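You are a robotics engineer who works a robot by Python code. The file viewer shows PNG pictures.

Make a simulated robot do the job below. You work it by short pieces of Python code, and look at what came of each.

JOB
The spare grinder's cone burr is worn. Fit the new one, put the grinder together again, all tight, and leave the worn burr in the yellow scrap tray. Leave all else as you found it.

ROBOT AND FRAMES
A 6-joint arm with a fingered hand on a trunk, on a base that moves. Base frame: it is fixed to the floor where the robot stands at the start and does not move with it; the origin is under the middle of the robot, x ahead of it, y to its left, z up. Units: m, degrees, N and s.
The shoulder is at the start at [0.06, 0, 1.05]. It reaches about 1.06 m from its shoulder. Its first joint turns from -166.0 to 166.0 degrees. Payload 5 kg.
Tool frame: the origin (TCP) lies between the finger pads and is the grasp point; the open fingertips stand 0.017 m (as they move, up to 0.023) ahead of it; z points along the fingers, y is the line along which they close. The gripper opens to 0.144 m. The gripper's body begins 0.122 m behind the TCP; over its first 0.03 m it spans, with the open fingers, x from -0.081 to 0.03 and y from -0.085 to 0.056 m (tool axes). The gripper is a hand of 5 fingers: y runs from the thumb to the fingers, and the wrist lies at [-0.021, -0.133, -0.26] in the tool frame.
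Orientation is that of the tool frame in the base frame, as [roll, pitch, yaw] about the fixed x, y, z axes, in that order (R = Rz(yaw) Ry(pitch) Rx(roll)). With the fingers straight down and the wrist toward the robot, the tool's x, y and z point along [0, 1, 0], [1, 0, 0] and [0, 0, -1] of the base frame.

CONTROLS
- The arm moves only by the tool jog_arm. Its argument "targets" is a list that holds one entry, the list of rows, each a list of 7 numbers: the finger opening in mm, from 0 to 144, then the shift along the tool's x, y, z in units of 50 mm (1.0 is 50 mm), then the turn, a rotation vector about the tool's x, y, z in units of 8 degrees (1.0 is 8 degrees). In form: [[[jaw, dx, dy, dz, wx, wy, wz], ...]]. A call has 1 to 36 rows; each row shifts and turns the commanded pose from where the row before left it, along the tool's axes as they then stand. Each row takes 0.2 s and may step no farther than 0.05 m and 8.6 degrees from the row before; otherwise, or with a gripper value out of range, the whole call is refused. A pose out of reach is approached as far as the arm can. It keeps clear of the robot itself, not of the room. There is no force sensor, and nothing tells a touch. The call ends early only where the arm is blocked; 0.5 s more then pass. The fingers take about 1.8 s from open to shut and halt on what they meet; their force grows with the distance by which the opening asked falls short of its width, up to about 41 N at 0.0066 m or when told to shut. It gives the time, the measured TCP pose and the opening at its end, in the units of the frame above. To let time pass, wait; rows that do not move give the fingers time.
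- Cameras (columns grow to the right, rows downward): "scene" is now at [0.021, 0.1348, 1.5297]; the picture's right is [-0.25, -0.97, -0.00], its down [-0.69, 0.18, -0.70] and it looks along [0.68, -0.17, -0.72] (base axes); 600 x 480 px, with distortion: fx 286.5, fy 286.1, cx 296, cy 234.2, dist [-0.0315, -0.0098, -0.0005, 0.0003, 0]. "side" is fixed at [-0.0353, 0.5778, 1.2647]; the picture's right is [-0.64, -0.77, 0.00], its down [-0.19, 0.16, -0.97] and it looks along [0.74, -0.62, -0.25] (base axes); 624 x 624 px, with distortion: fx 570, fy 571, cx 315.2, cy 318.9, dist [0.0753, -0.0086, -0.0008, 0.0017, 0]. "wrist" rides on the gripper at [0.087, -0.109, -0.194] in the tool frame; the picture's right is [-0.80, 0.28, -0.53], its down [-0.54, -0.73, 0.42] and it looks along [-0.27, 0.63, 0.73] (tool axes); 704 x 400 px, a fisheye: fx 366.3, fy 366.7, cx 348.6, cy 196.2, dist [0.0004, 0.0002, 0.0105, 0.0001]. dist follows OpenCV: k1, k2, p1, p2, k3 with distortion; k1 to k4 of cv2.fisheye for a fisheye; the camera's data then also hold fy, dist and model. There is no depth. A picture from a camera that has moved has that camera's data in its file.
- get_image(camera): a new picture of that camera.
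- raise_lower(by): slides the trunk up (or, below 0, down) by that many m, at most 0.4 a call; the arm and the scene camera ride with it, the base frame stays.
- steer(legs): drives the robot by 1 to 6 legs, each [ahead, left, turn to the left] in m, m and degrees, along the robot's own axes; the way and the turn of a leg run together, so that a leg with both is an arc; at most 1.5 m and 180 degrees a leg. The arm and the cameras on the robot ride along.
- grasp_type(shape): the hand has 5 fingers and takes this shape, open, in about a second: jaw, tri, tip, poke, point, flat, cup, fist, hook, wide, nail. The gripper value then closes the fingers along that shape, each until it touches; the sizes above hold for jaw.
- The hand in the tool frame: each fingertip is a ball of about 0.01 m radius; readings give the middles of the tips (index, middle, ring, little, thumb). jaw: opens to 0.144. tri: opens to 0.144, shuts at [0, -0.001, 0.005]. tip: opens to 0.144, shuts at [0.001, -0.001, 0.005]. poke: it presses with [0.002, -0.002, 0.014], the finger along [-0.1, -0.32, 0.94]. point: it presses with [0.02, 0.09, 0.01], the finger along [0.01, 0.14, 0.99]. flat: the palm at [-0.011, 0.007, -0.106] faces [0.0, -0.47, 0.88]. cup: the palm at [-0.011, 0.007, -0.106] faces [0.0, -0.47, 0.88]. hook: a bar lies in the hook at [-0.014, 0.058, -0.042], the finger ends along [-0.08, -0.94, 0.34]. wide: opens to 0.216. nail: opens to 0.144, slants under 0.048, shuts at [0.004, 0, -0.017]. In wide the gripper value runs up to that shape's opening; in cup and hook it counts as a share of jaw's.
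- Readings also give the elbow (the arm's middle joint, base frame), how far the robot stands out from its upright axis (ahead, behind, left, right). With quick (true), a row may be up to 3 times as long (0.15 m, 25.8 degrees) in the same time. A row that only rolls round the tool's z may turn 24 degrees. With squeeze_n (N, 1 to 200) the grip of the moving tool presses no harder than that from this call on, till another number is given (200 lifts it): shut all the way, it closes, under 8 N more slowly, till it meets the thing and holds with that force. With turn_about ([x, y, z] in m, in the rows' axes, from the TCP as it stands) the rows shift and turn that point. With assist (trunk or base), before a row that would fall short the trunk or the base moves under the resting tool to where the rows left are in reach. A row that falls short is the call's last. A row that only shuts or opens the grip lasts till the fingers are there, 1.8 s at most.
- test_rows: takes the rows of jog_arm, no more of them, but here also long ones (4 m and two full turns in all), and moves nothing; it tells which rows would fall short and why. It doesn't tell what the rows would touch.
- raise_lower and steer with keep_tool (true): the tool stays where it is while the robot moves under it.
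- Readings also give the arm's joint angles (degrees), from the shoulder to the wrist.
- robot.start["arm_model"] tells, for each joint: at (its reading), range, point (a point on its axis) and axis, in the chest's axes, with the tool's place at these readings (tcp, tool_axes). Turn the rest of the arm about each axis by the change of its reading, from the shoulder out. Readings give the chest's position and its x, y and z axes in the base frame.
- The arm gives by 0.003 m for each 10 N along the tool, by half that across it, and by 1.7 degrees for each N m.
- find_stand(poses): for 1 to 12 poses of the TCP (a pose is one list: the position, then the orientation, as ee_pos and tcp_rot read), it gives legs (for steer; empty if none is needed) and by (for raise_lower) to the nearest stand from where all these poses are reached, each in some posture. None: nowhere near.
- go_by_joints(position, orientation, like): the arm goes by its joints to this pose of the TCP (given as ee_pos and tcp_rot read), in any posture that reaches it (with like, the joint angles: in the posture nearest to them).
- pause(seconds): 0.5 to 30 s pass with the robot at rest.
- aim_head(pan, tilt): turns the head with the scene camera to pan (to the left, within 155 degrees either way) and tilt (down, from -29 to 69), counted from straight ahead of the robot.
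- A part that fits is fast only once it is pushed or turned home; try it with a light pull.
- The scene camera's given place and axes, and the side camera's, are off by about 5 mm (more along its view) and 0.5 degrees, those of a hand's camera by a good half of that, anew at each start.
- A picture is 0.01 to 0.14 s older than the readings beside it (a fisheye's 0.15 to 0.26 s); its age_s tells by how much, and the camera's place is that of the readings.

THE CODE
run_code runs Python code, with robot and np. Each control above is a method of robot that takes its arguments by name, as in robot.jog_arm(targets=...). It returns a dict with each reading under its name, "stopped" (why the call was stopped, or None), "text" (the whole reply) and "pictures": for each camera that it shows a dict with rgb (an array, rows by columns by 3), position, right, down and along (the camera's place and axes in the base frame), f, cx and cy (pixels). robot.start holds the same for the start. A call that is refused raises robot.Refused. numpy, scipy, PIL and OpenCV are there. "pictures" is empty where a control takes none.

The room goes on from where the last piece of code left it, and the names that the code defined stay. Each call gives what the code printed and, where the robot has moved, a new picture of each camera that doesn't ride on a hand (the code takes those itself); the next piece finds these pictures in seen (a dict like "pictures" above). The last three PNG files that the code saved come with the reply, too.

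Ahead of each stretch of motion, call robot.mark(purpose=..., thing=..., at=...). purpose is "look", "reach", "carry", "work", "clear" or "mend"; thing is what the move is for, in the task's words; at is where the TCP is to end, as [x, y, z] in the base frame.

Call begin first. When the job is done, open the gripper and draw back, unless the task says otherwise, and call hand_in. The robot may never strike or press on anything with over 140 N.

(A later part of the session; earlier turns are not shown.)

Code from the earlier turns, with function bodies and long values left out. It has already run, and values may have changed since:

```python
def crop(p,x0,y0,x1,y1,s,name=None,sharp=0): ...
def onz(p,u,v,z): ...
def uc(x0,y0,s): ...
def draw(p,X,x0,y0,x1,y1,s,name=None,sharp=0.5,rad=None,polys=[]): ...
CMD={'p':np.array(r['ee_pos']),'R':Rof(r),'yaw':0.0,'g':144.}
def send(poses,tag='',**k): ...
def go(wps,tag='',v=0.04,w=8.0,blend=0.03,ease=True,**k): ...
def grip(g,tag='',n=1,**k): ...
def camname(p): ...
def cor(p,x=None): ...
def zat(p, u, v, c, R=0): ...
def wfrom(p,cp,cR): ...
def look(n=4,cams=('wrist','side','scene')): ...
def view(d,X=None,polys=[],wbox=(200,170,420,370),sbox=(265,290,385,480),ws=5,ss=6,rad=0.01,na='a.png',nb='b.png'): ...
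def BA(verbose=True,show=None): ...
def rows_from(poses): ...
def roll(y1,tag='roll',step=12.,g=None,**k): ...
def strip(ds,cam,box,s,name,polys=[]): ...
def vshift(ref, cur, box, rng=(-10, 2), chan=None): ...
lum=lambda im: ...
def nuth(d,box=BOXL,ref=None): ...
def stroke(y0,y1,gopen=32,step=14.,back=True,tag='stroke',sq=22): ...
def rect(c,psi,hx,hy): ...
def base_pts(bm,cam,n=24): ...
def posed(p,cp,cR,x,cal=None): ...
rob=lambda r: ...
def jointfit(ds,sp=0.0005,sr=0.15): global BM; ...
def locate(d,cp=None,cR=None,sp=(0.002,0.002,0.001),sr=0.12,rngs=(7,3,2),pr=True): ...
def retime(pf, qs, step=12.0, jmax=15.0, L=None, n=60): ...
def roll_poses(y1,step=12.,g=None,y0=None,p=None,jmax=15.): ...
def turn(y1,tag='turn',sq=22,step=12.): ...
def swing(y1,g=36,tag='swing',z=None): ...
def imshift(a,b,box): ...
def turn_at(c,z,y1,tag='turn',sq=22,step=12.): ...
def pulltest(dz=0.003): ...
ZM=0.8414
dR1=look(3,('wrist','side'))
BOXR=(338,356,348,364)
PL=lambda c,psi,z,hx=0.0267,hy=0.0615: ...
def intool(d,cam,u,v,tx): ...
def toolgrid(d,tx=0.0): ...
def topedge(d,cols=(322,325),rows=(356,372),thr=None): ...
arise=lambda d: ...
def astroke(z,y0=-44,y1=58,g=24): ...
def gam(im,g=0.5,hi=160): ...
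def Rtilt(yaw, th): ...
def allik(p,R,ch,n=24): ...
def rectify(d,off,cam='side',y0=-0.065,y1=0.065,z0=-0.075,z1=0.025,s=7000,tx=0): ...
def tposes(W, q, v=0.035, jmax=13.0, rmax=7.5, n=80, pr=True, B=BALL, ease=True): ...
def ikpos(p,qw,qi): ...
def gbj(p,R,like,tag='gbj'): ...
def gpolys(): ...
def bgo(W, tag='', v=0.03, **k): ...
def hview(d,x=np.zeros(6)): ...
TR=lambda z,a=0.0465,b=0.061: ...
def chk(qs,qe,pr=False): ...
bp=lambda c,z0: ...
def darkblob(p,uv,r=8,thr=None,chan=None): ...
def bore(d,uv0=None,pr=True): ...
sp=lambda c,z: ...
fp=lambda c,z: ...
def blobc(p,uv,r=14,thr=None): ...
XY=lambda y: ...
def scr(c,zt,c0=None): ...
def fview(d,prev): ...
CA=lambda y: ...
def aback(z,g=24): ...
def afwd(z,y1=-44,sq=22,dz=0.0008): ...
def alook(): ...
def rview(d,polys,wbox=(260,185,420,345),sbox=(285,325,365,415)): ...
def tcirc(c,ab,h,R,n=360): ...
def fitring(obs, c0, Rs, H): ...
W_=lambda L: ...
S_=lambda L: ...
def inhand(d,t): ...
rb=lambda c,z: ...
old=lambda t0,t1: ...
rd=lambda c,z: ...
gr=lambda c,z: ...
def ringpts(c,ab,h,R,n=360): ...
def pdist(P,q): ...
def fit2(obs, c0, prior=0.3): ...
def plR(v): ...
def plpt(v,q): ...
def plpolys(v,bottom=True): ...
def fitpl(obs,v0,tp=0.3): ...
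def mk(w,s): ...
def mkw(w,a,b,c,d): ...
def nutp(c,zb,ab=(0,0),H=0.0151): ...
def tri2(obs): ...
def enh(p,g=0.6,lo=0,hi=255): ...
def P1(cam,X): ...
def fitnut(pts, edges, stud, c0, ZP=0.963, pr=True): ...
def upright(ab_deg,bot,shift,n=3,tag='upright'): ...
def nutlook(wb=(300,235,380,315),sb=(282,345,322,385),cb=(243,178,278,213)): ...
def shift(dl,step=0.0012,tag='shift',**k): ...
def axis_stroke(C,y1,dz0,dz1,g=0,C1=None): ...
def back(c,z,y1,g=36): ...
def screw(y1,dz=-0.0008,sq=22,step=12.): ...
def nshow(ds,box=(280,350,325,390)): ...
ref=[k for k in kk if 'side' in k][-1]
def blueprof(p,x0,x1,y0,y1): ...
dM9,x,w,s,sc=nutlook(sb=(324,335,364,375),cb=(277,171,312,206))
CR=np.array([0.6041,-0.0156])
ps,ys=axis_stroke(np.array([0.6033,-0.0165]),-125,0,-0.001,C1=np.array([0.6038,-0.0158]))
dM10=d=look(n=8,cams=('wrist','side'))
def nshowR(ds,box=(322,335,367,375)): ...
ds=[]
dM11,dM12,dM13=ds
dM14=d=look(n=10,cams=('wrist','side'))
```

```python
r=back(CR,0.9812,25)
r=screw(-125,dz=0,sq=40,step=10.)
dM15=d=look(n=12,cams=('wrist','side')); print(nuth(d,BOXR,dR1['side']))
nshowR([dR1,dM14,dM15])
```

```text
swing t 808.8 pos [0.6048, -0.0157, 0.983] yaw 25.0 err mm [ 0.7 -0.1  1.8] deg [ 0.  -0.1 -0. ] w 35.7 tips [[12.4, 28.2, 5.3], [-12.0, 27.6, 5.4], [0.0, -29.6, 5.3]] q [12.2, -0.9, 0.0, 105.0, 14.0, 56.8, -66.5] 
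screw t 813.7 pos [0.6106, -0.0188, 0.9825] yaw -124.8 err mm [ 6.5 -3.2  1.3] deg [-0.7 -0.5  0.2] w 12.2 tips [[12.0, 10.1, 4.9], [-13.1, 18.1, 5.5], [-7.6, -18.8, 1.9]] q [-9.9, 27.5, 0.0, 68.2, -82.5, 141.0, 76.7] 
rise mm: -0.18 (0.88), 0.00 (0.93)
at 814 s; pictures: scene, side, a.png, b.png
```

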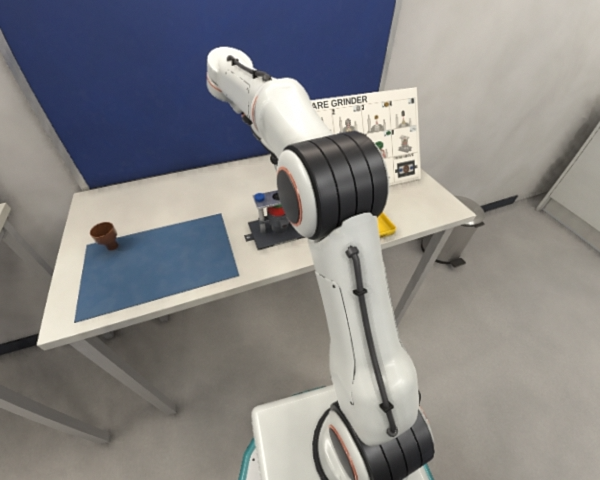

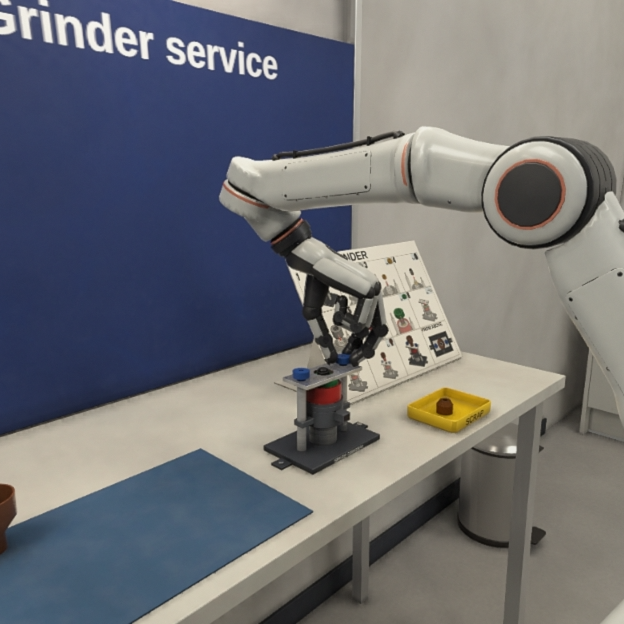

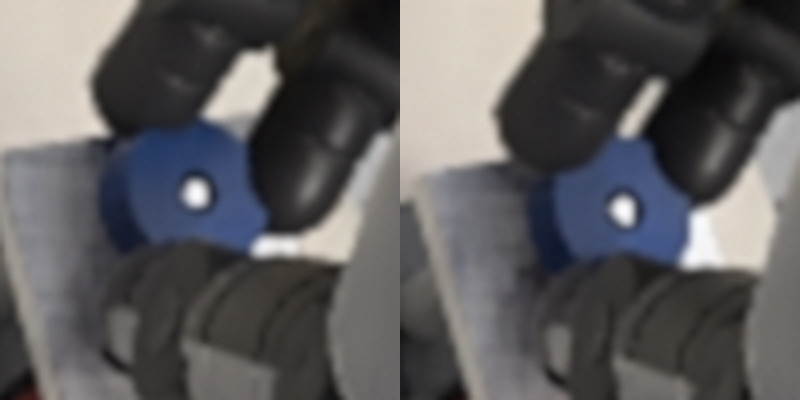

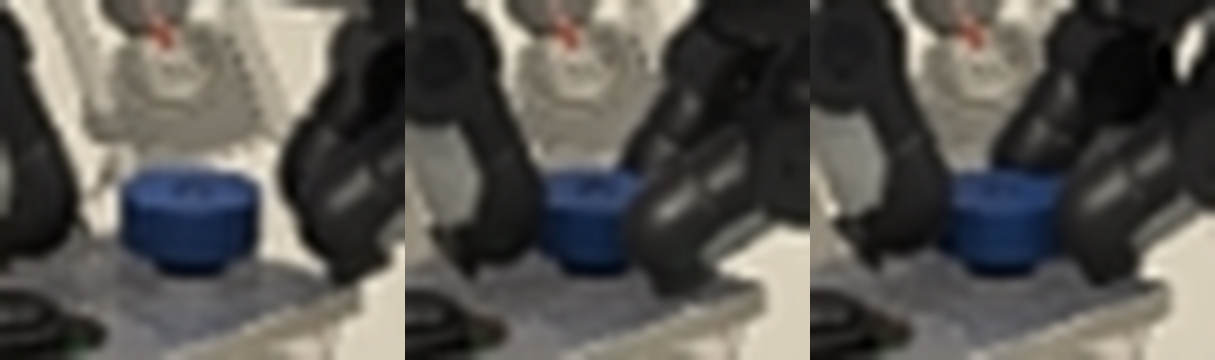

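```python
robot.mark(purpose="clear",thing="right blue nut",at=[CR[0],CR[1],1.03])
r=grip(40,'open')
PHa=np.array([0.646,0.490])
robot.mark(purpose="reach",thing="hopper",at=[PHa[0],PHa[1],0.902])
r=go([((CR[0],CR[1],1.035),-125,42),((0.61,0.22,1.04),-60,80),((PHa[0],PHa[1],1.0),0,82),((PHa[0],PHa[1],0.945),0,82)],'to hopper')
dH1=d=look(n=10)
w=posed(d['wrist'],CMD['p'],CMD['R'],np.zeros(6)); s=cor(d['side'])
def hop(c,zb,ab=(0,0)):
    c3=np.array([c[0],c[1],zb]); return [ringpts(c3,ab,0,0.014,90),ringpts(c3,ab,0.0675,0.028,90)]
draw(enh(w,0.7,0,230),np.zeros((0,3)),240,185,420,365,6,'a.png',polys=hop(PHa,ZM))
print(nuth(d,ref=ref['side']),'|',nuth(d,BOXR,ref['side']))
strip([ref,d],'side',(278,345,368,410),7,'b.png')
print([(k['r']['time_s'],'wrist' in k) for k in old(0,19)])
```

```text
open t 816.0 pos [0.6046, -0.0171, 0.9814] yaw -125.0 err mm [ 0.5 -1.5  0.2] deg [ 0.1 -0.2  0. ] w 38.9 tips [[11.4, 30.0, 5.9], [-11.7, 30.4, 6.2], [0.7, -31.3, 4.0]] q [-9.7, 27.3, 0.0, 68.5, -82.0, 141.5, 76.2] 
to hopper t 820.8 pos [0.6481, 0.4888, 0.945] yaw -0.1 err mm [ 2.1 -1.2  0. ] deg [-0.1 -0.2 -0.1] w 81.2 tips [[12.3, 50.3, 6.2], [-11.3, 49.9, 6.0], [-0.7, -51.3, 4.0]] q [-45.9, 35.3, 0.0, 61.5, -49.6, 69.7, 37.1] 
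rise mm: 0.00 (1.00), 0.00 (1.00) | rise mm: -0.03 (1.00), -0.09 (1.00)
[(4.4, True), (7.0, True), (7.7, True), (9.4, True), (15.1, True), (18.4, True)]
at 821 s; pictures: scene, side, a.png, b.png
```

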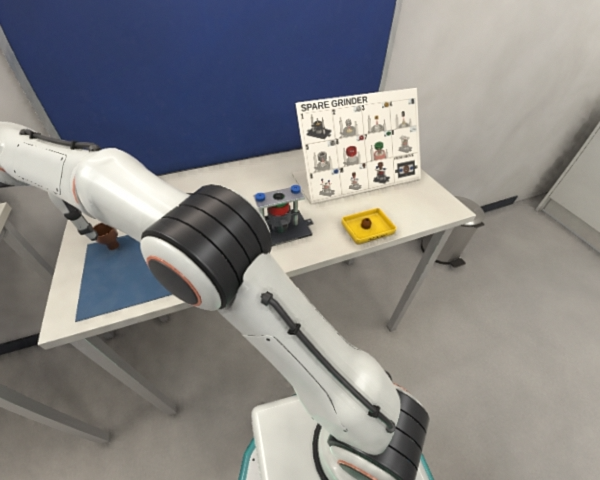

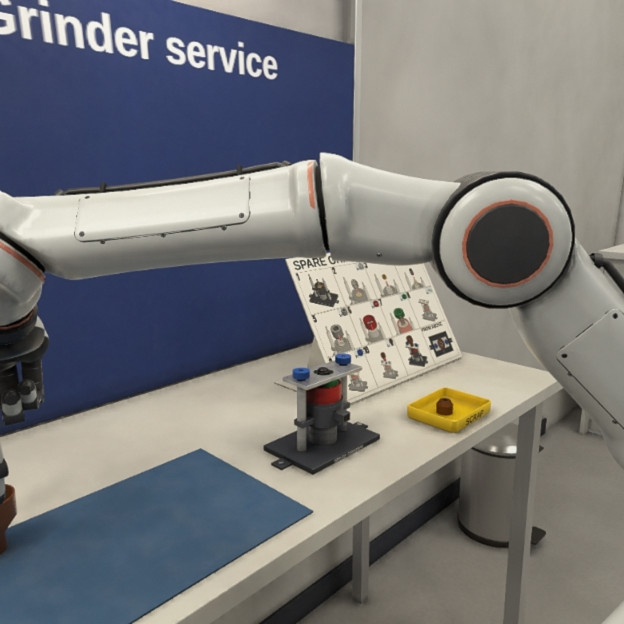

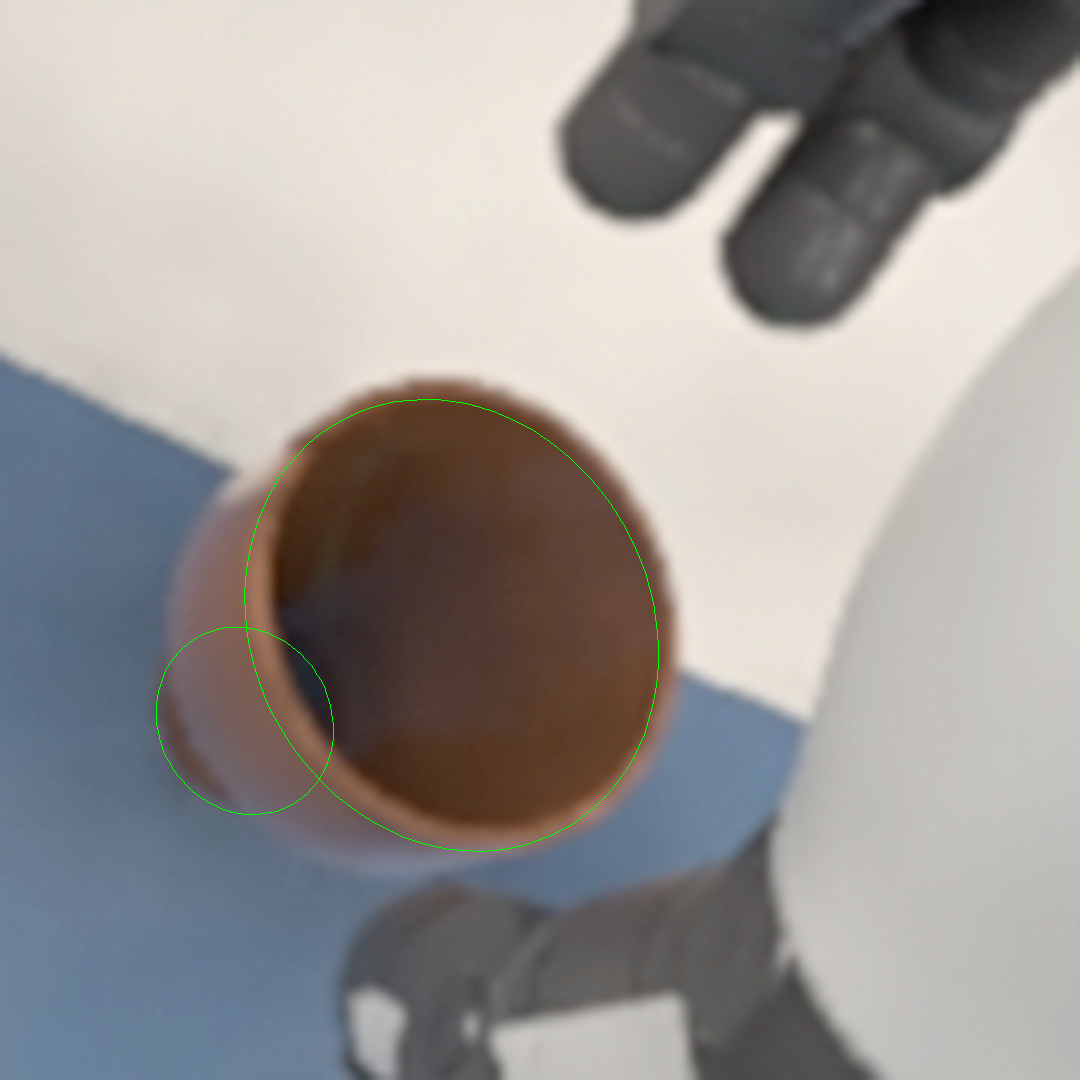

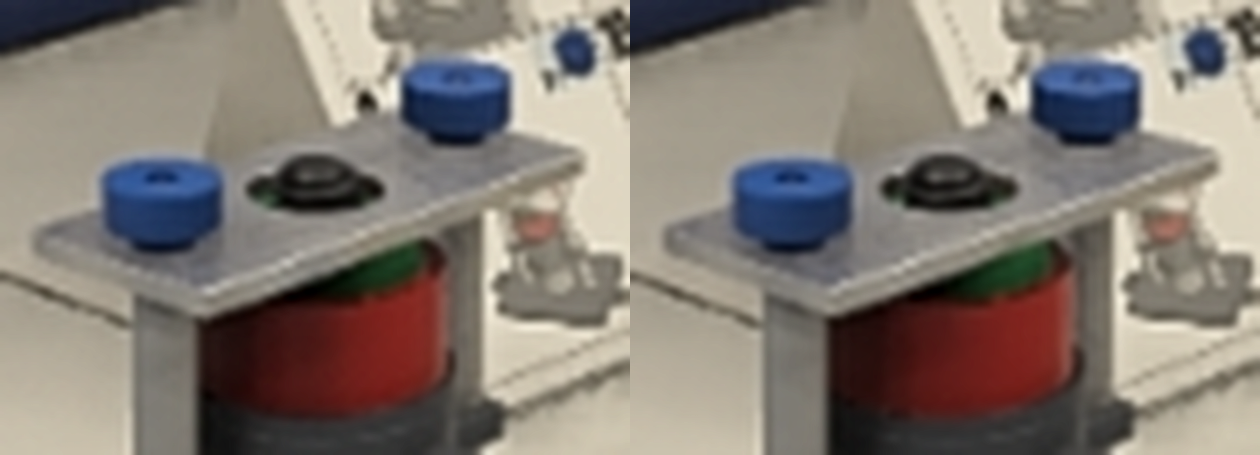

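```python
ko=old(0,19)
ko2=[dict(k,wrist=enh(k['wrist'],0.7,0,230)) for k in ko]
strip(ko2[1:4],'wrist',(250,195,410,355),3,'a.png')
strip(ko2[4:6],'wrist',(250,195,410,355),4,'c.png')
strip(ko[:4],'side',(290,285,355,390),6,'b.png')
uw=uc(240,185,6)
rim=W_([(440,378),(540,405),(620,480),(668,570),(680,650),(655,760),(590,830),(500,855),(400,835),(320,775),(262,670),(248,590),(262,500),(330,415)])
for z in (0.907,0.909,0.911):
    P=np.array([onz(w,u,v,z) for u,v in rim])[:,:2]
    A=np.c_[2*P,np.ones(len(P))];sol=np.linalg.lstsq(A,(P**2).sum(1),rcond=None)[0]
    print(z,sol[:2].round(4),np.sqrt(sol[2]+sol[:2]@sol[:2]).round(4))
```

```text
0.907 [0.6487 0.4879] 0.0299
0.909 [0.6477 0.4887] 0.0296
0.911 [0.6468 0.4895] 0.0293
at 821 s; pictures: a.png, c.png, b.png
```

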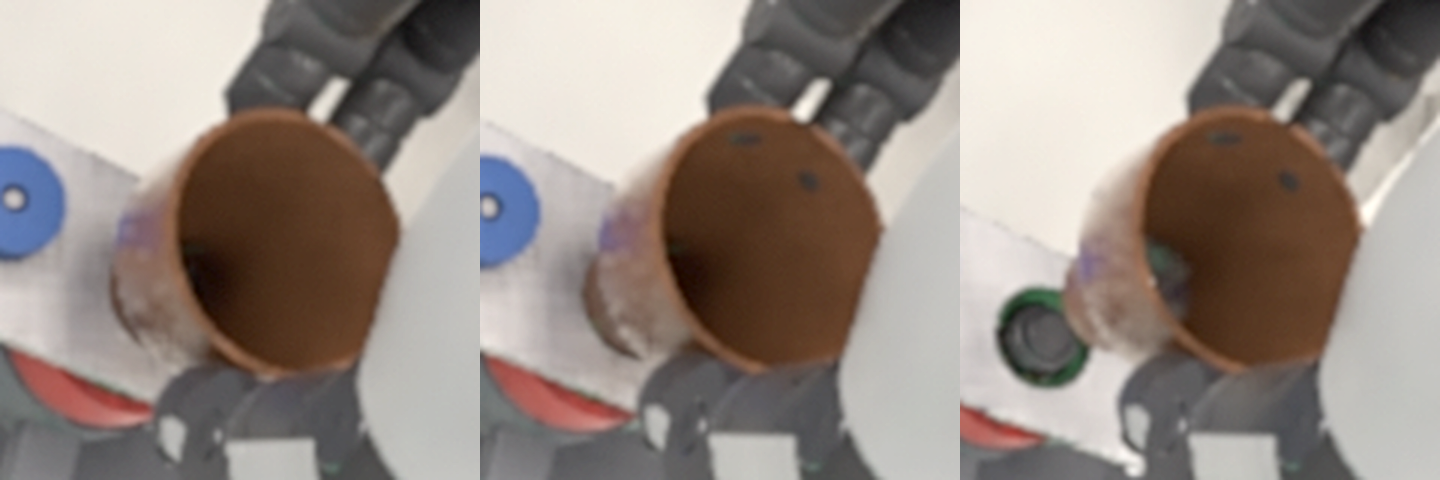

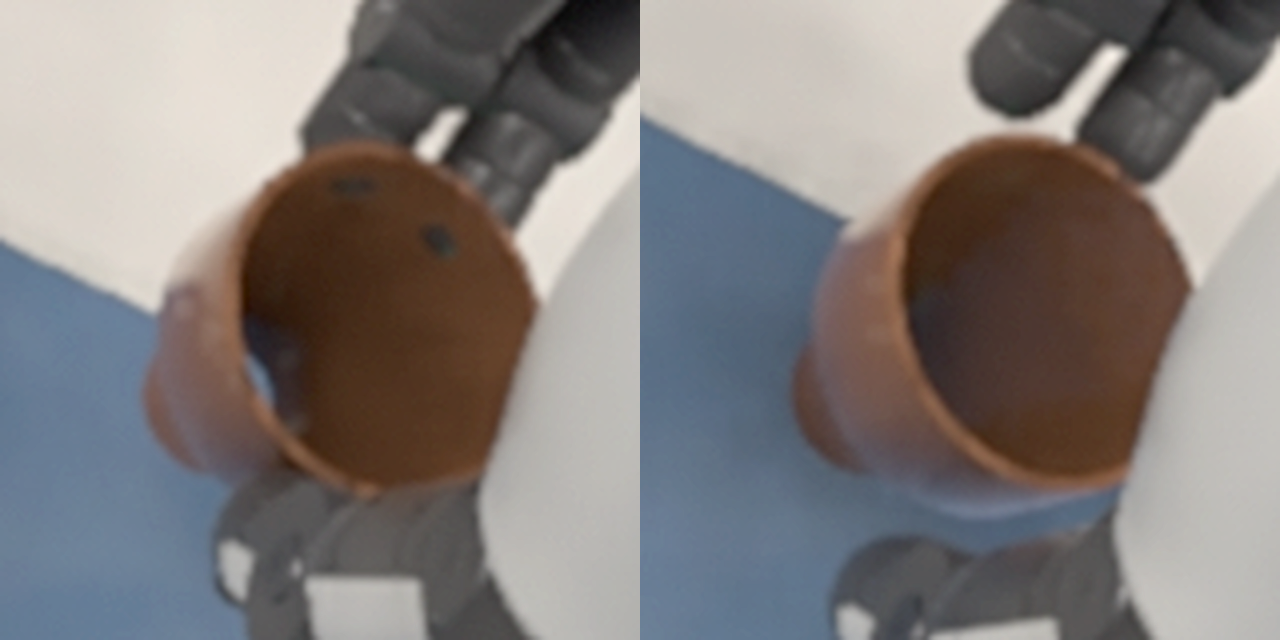

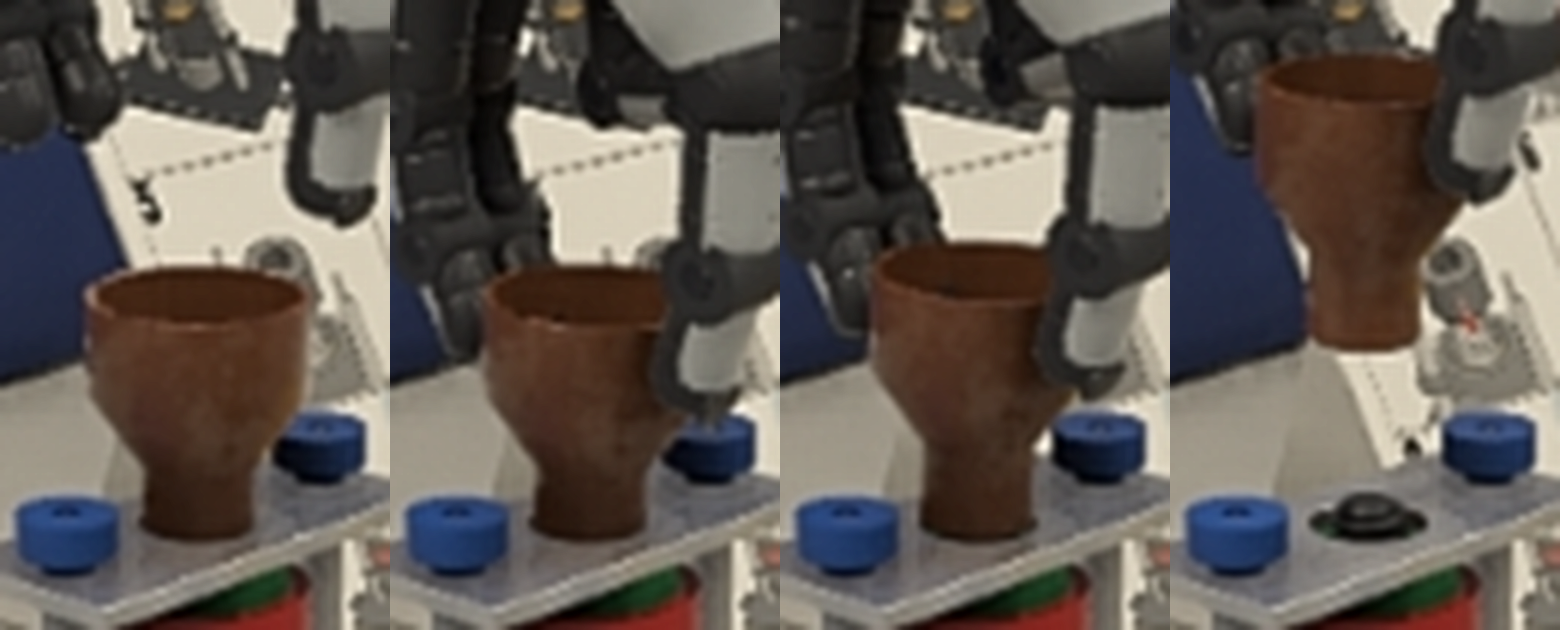

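```python
r=go([((0.6472,0.4892,0.93),0,78),((0.6472,0.4892,0.9035),0,74)],'down',v=0.012,blend=0.005)
dH2=d=look(cams=('wrist','side'))
w=posed(d['wrist'],CMD['p'],CMD['R'],np.zeros(6))
def hop(c,zb,ab=(0,0)):
    c3=np.array([c[0],c[1],zb]); return [ringpts(c3,ab,0,0.014,90),ringpts(c3,ab,0.0685,0.029,90)]
draw(enh(w,0.7,0,230),np.zeros((0,3)),250,195,410,355,6,'a.png',polys=hop(CMD['p'],ZM))
```

```text
down t 822.5 pos [0.65, 0.487, 0.9047] yaw -0.2 err mm [ 2.8 -2.2  1.2] deg [-0.1 -0.1 -0.2] w 74.5 tips [[12.1, 46.8, 6.4], [-11.7, 46.4, 6.3], [0.5, -49.0, 4.3]] q [-45.8, 36.0, 0.0, 65.9, -49.6, 64.3, 42.0]
at 822 s; pictures: scene, side, a.png
```

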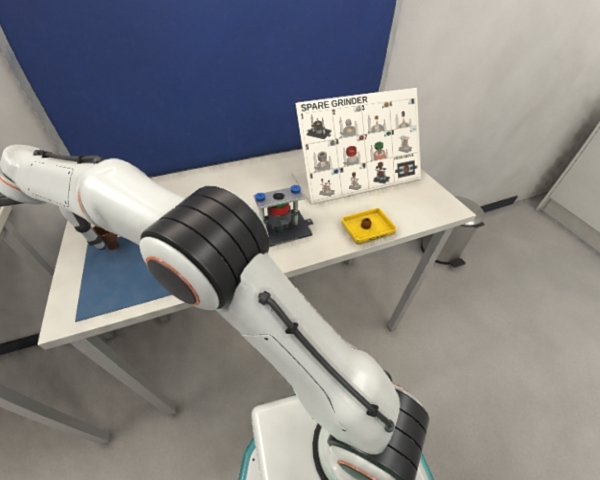

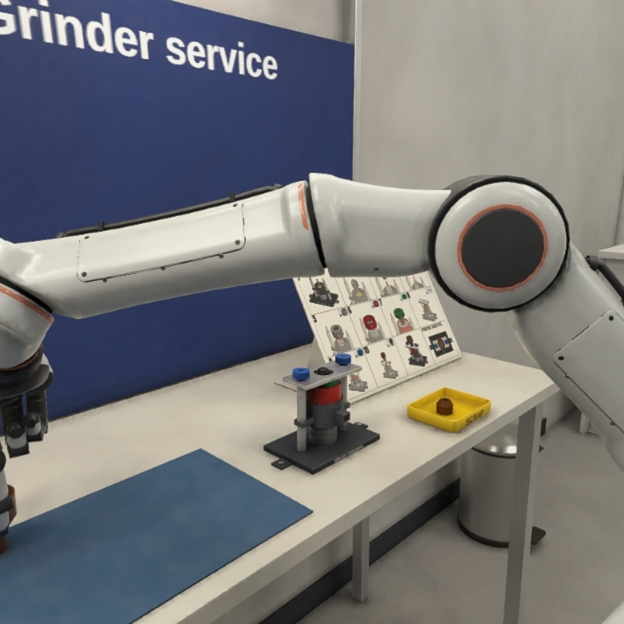

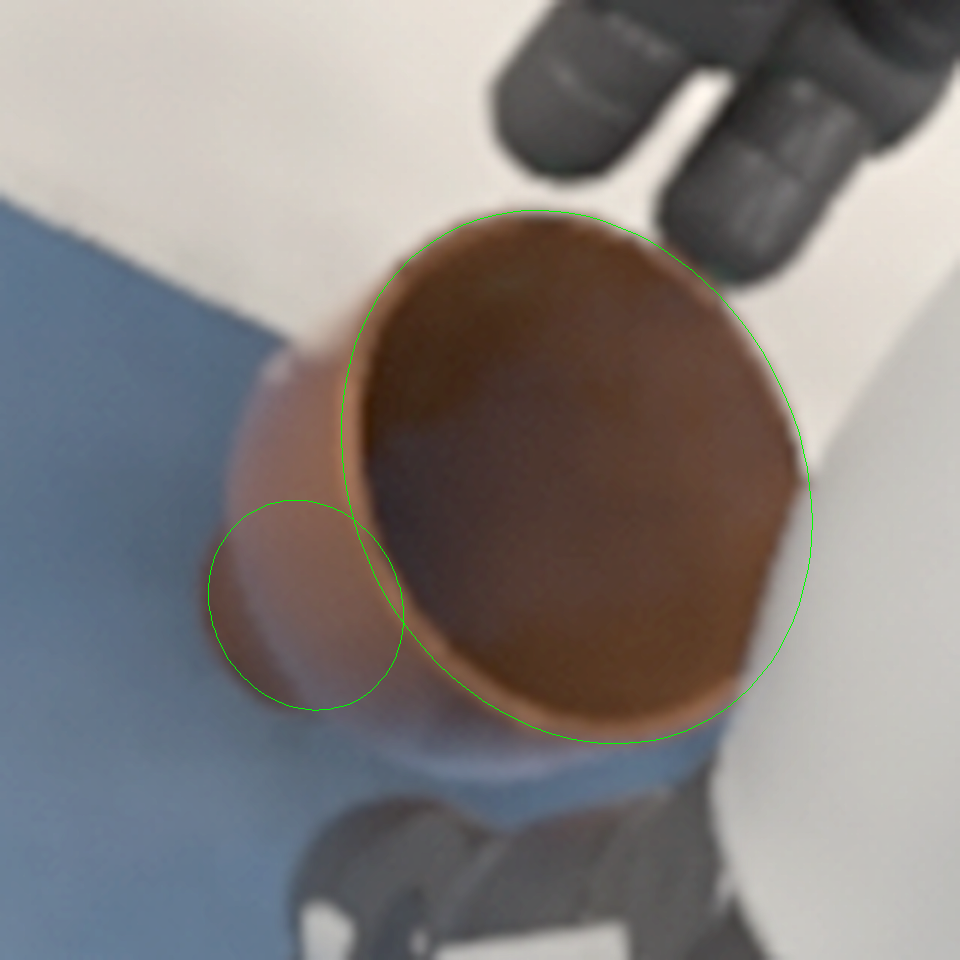

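```python
r=grip(0,'close',squeeze_n=12)
dH3=d=look(cams=('wrist',))
w=posed(d['wrist'],CMD['p'],CMD['R'],np.zeros(6))
draw(enh(w,0.7,0,230),np.zeros((0,3)),250,195,410,355,5,'c.png',polys=hop(CMD['p'],ZM))
assert 0.040<r['grip_width']<0.056
robot.mark(purpose="carry",thing="hopper",at=[0.5986,0.0300,1.019])
r=go([((0.6472,0.4892,0.96),0,0),((0.625,0.30,1.075),0,0),((0.5986,0.0300,1.075),0,0),((0.5986,0.0300,1.038),0,0)],'carry hopper',v=0.035)
dH4=d=look(n=10)
x=locate(d); w=posed(d['wrist'],CMD['p'],CMD['R'],x); s=cor(d['side'])
pol=hop((0.5986,0.0300),1.038-0.0621)+[ringpts((0.5986,0.0296,0.963),(0,0),0,0.0155)]
draw(enh(w,0.7,0,230),np.zeros((0,3)),240,195,410,365,6,'a.png',polys=pol)
draw(enh(s,0.7,0,230),np.zeros((0,3)),285,305,360,390,12,'b.png',polys=pol)
```

```text
close t 824.4 pos [0.6497, 0.4872, 0.9044] yaw -0.2 err mm [ 2.5 -2.   0.9] deg [-0.1 -0.2 -0.2] w 49.4 tips [[13.3, 31.6, 6.2], [-11.4, 33.6, 4.7], [-0.5, -39.5, 4.4]] q [-45.8, 36.0, 0.0, 66.0, -49.6, 64.2, 42.1] 
carry hopper t 828.7 pos [0.5987, 0.0299, 1.0382] yaw -0.2 err mm [ 0.1 -0.1  0.2] deg [ 0.2 -0.  -0.2] w 49.1 tips [[13.3, 31.6, 6.2], [-11.4, 33.6, 4.7], [0.0, -38.4, 3.6]] q [-1.0, -7.7, 0.0, 104.0, -15.2, 54.4, -12.9] 
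loc off mm [-1.1 -0.1 -1.5] deg [ 0.04 -0.   -0.08] sides [ 7  4 17 24] med px 0.11 sd [0.4 0.4 0.5]
at 829 s; pictures: scene, side, c.png, a.png, b.png
```

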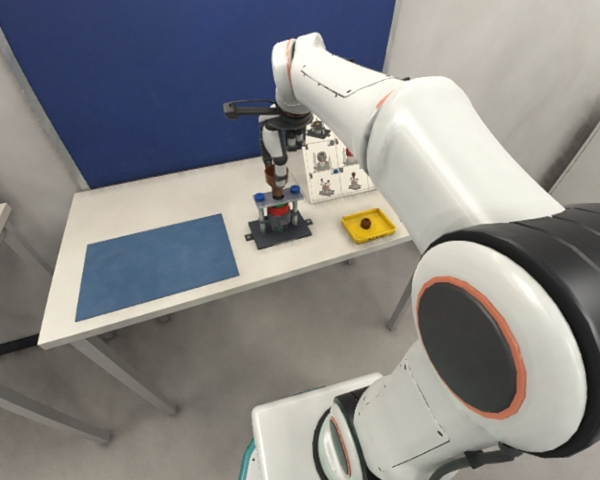

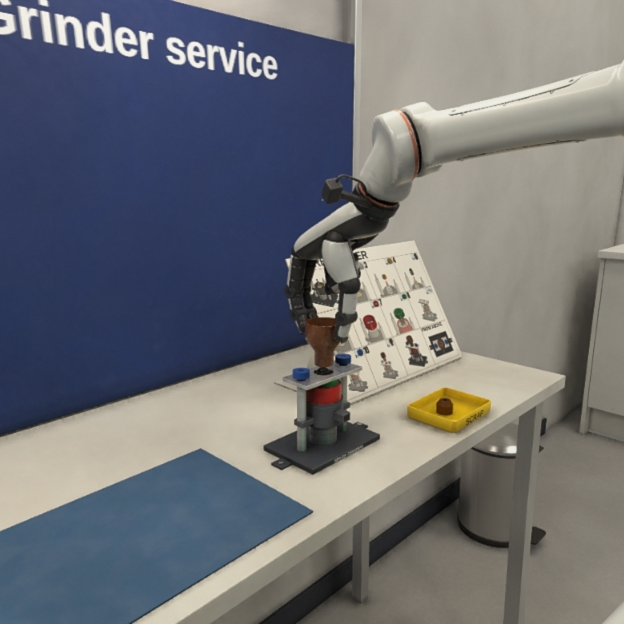

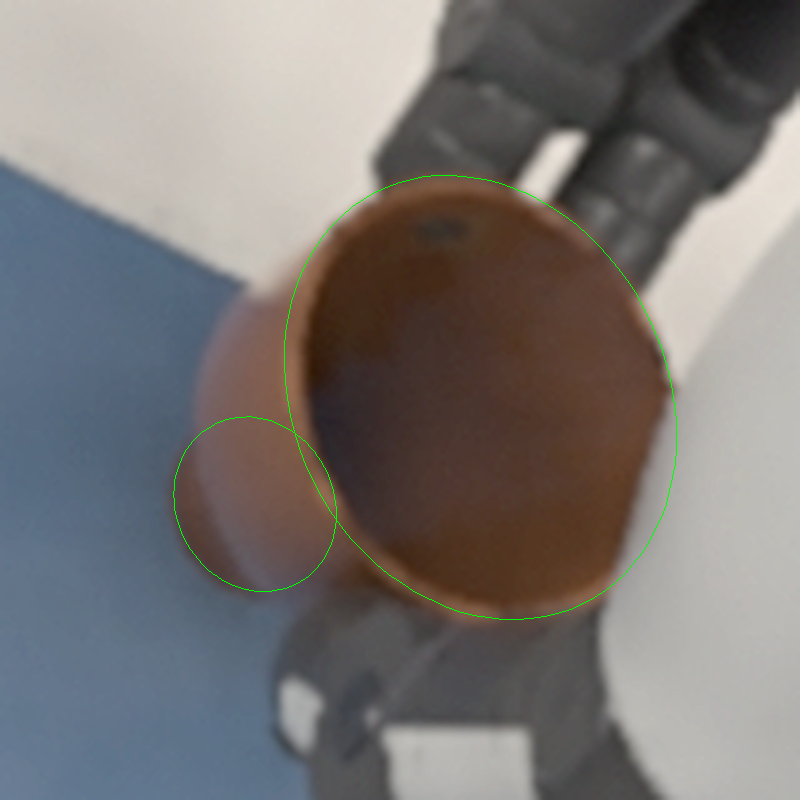

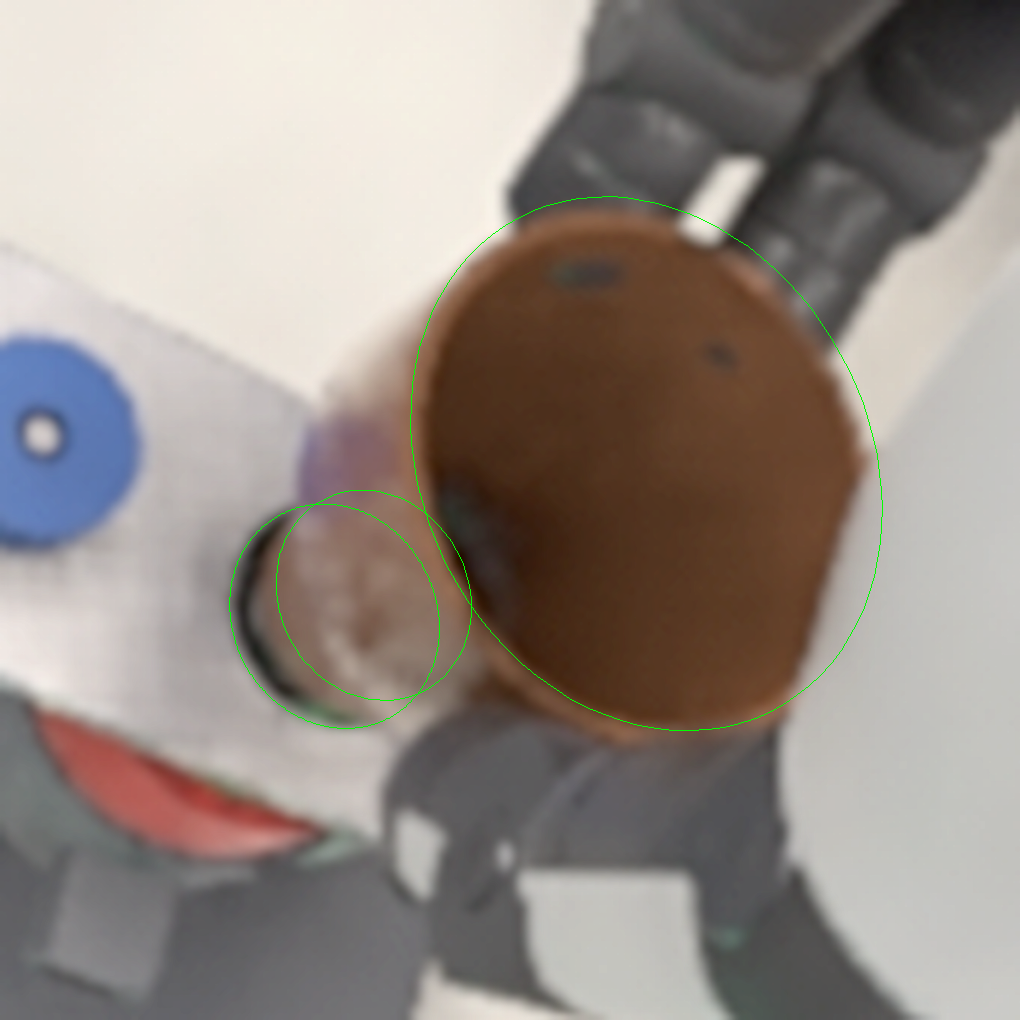

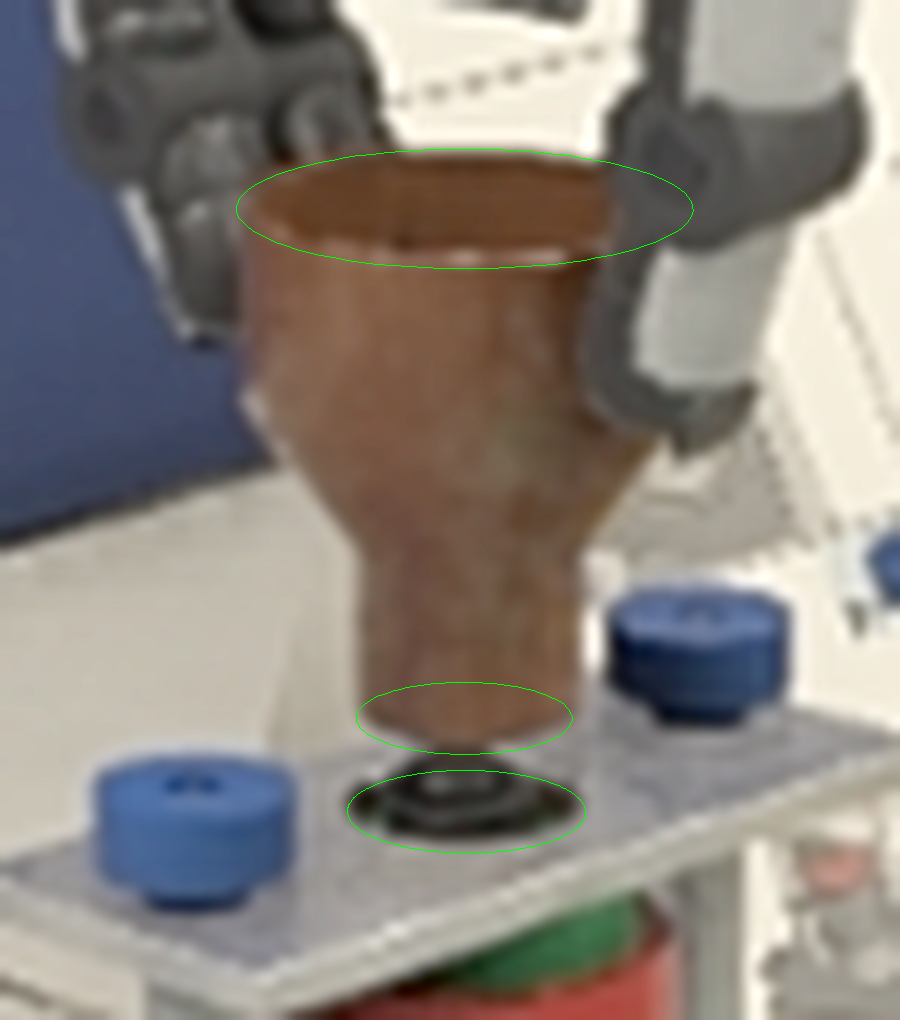

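```python
crop(enh(w,0.7,0,230),270,270,330,325,17,'a.png')
crop(enh(s,0.7,0,230),305,350,345,380,25,'b.png')
crop(enh(d['scene'],0.7,0,230),255,160,305,210,20,'c.png')
```

```text
at 829 s; pictures: a.png, b.png, c.png
```

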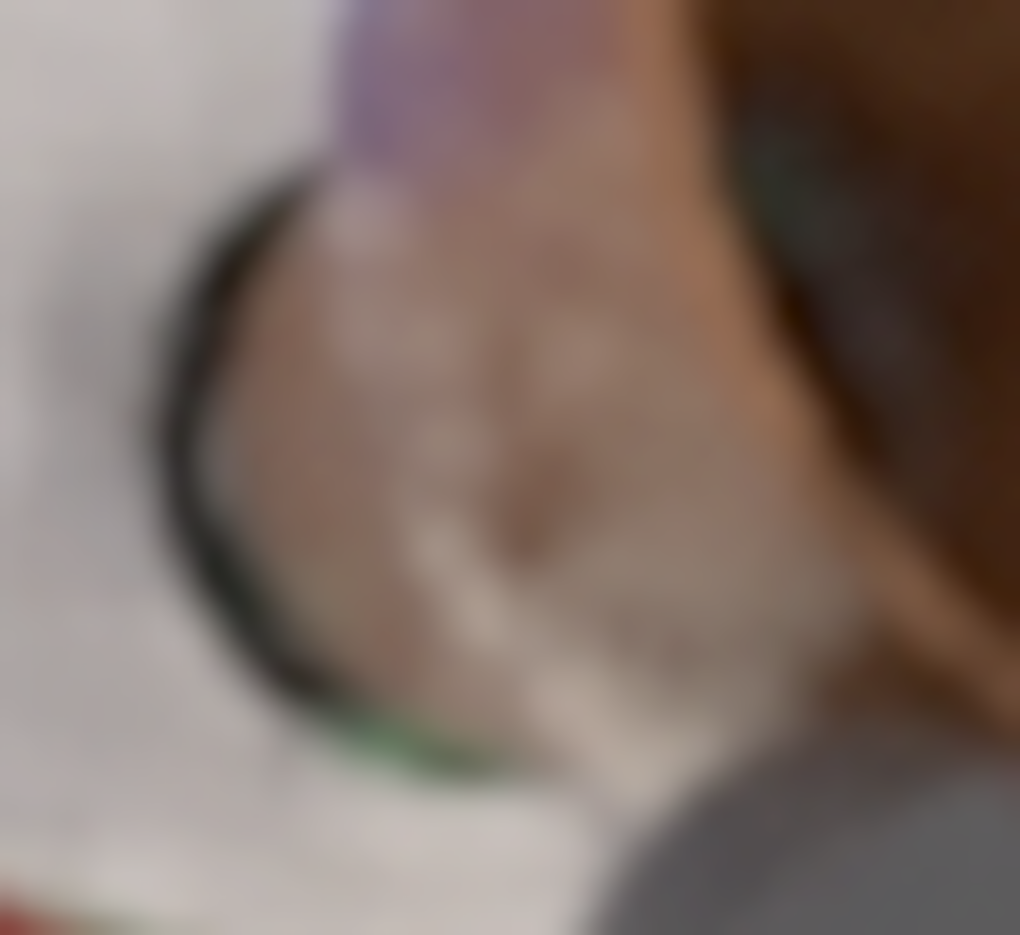

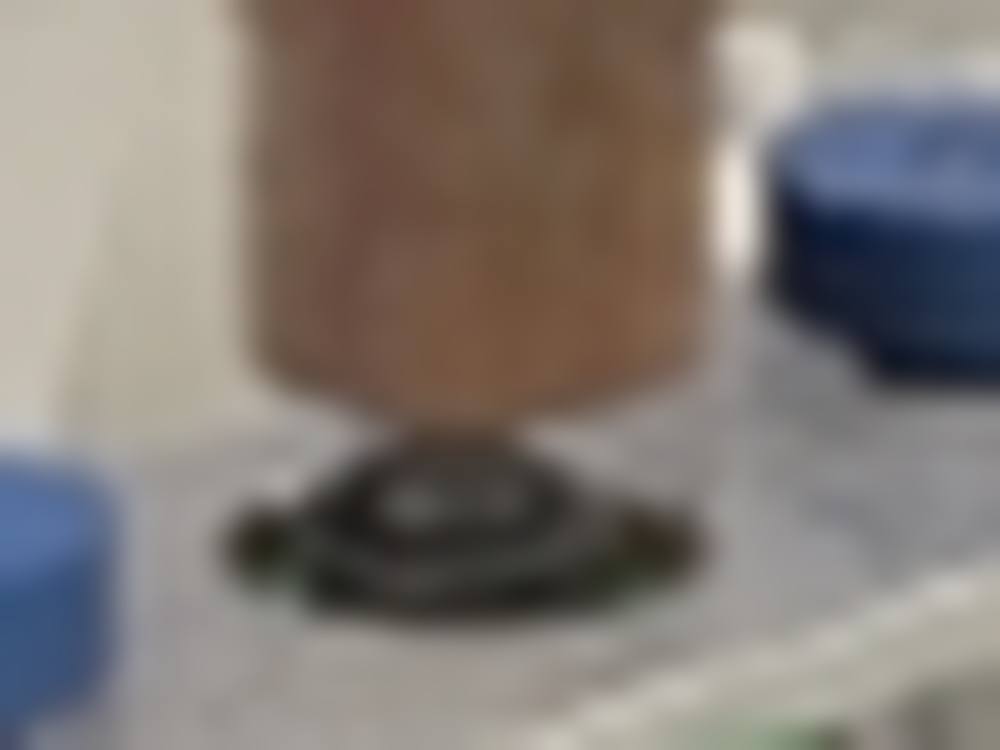

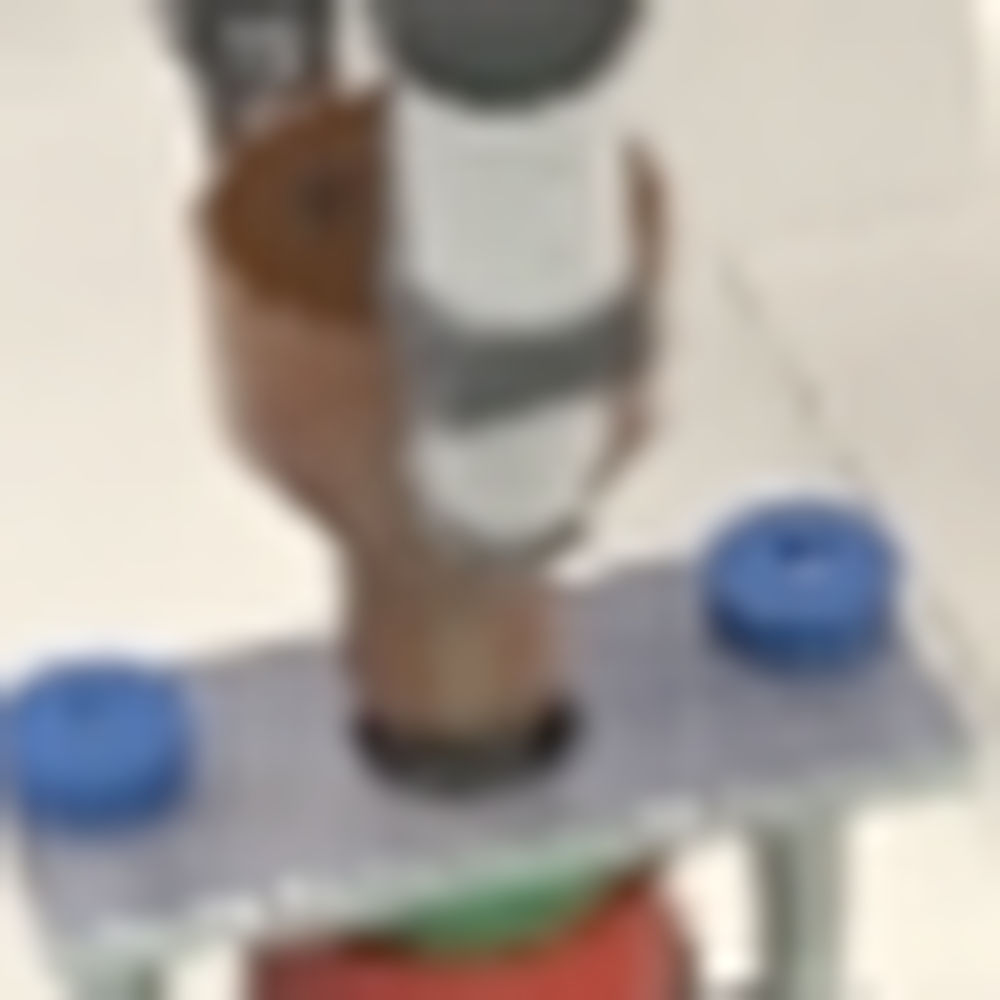

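```python
uw=uc(270,270,17); us=uc(305,350,25)
hole=[(w,W_([(300,168),(215,245),(165,350),(150,440),(170,545),(235,660),(320,735),(440,783),(520,778)]),0.0155,0.),
      (s,S_([(215,547),(713,545),(465,632),(320,616),(620,612)]),0.0155,0.)]
ch,_=fit2(hole,(0.5986,0.0296,0.963))
neck=[(w,W_([(300,215),(240,300),(208,390),(200,460),(230,545),(290,645),(370,710),(460,750)]),0.0144,0.),
      (s,S_([(245,345),(712,345),(470,436),(320,410),(620,408)]),0.0144,0.)]
uw=uc(240,195,6); us=uc(285,305,12)
rimo=[(w,W_([(600,212),(700,233),(790,300),(850,410),(413,430),(440,310),(520,232),(430,550),(500,665),(610,738),(720,738)]),0.029,0.0685),
      (s,S_([(243,200),(470,151),(470,264),(330,250),(570,257)]),0.029,0.0685)]
cn,abn=fit2(neck+rimo,(0.5986,0.030,0.976))
cn2,_=fit2(neck,(0.5986,0.030,0.976))
print((cn-ch)*1e3,(cn2-ch)*1e3)
```

```text
centre [0.5987 0.0297 0.964 ] off mm [0.1 0.1 1. ] lean deg [ 0.2 -1.3] rms 0.14
centre [0.595  0.032  0.9772] off mm [-3.6  2.   1.2] lean deg [ 0.7 -1.6] rms 0.52
centre [0.5943 0.0323 0.9803] off mm [-4.3  2.3  4.3] lean deg [-3.2  7.5] rms 0.2
[-3.7286  2.3507 13.1602] [-4.4472  2.659  16.2238]
at 829 s; pictures: none, as the robot has not moved
```

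```python
r=go([((0.6014,0.0280,1.0365),0,0),((0.6014,0.0280,1.0285),0,0)],'align hopper',v=0.003,blend=0.001)
dH5=d=look(n=10)
x=locate(d); w=posed(d['wrist'],CMD['p'],CMD['R'],x); s=cor(d['side'])
crop(enh(w,0.7,0,230),270,270,330,325,17,'a.png')
crop(enh(s,0.7,0,230),305,350,345,380,25,'b.png')
crop(enh(d['scene'],0.7,0,230),255,160,305,210,20,'c.png')
```

```text
align hopper t 830.3 pos [0.6019, 0.0274, 1.028] yaw -0.2 err mm [ 0.5 -0.6 -0.5] deg [ 0.2 -0.  -0.2] w 49.0 tips [[13.3, 31.6, 6.2], [-11.4, 33.6, 4.7], [0.0, -38.4, 3.6]] q [-0.7, -7.1, 0.0, 104.7, -14.6, 52.9, -12.7] 
loc off mm [-0.7  0.6 -1.7] deg [ 0.06 -0.01 -0.1 ] sides [ 7  4 18 24] med px 0.14 sd [0.4 0.4 0.5]
at 830 s; pictures: scene, side, a.png, b.png, c.png
```

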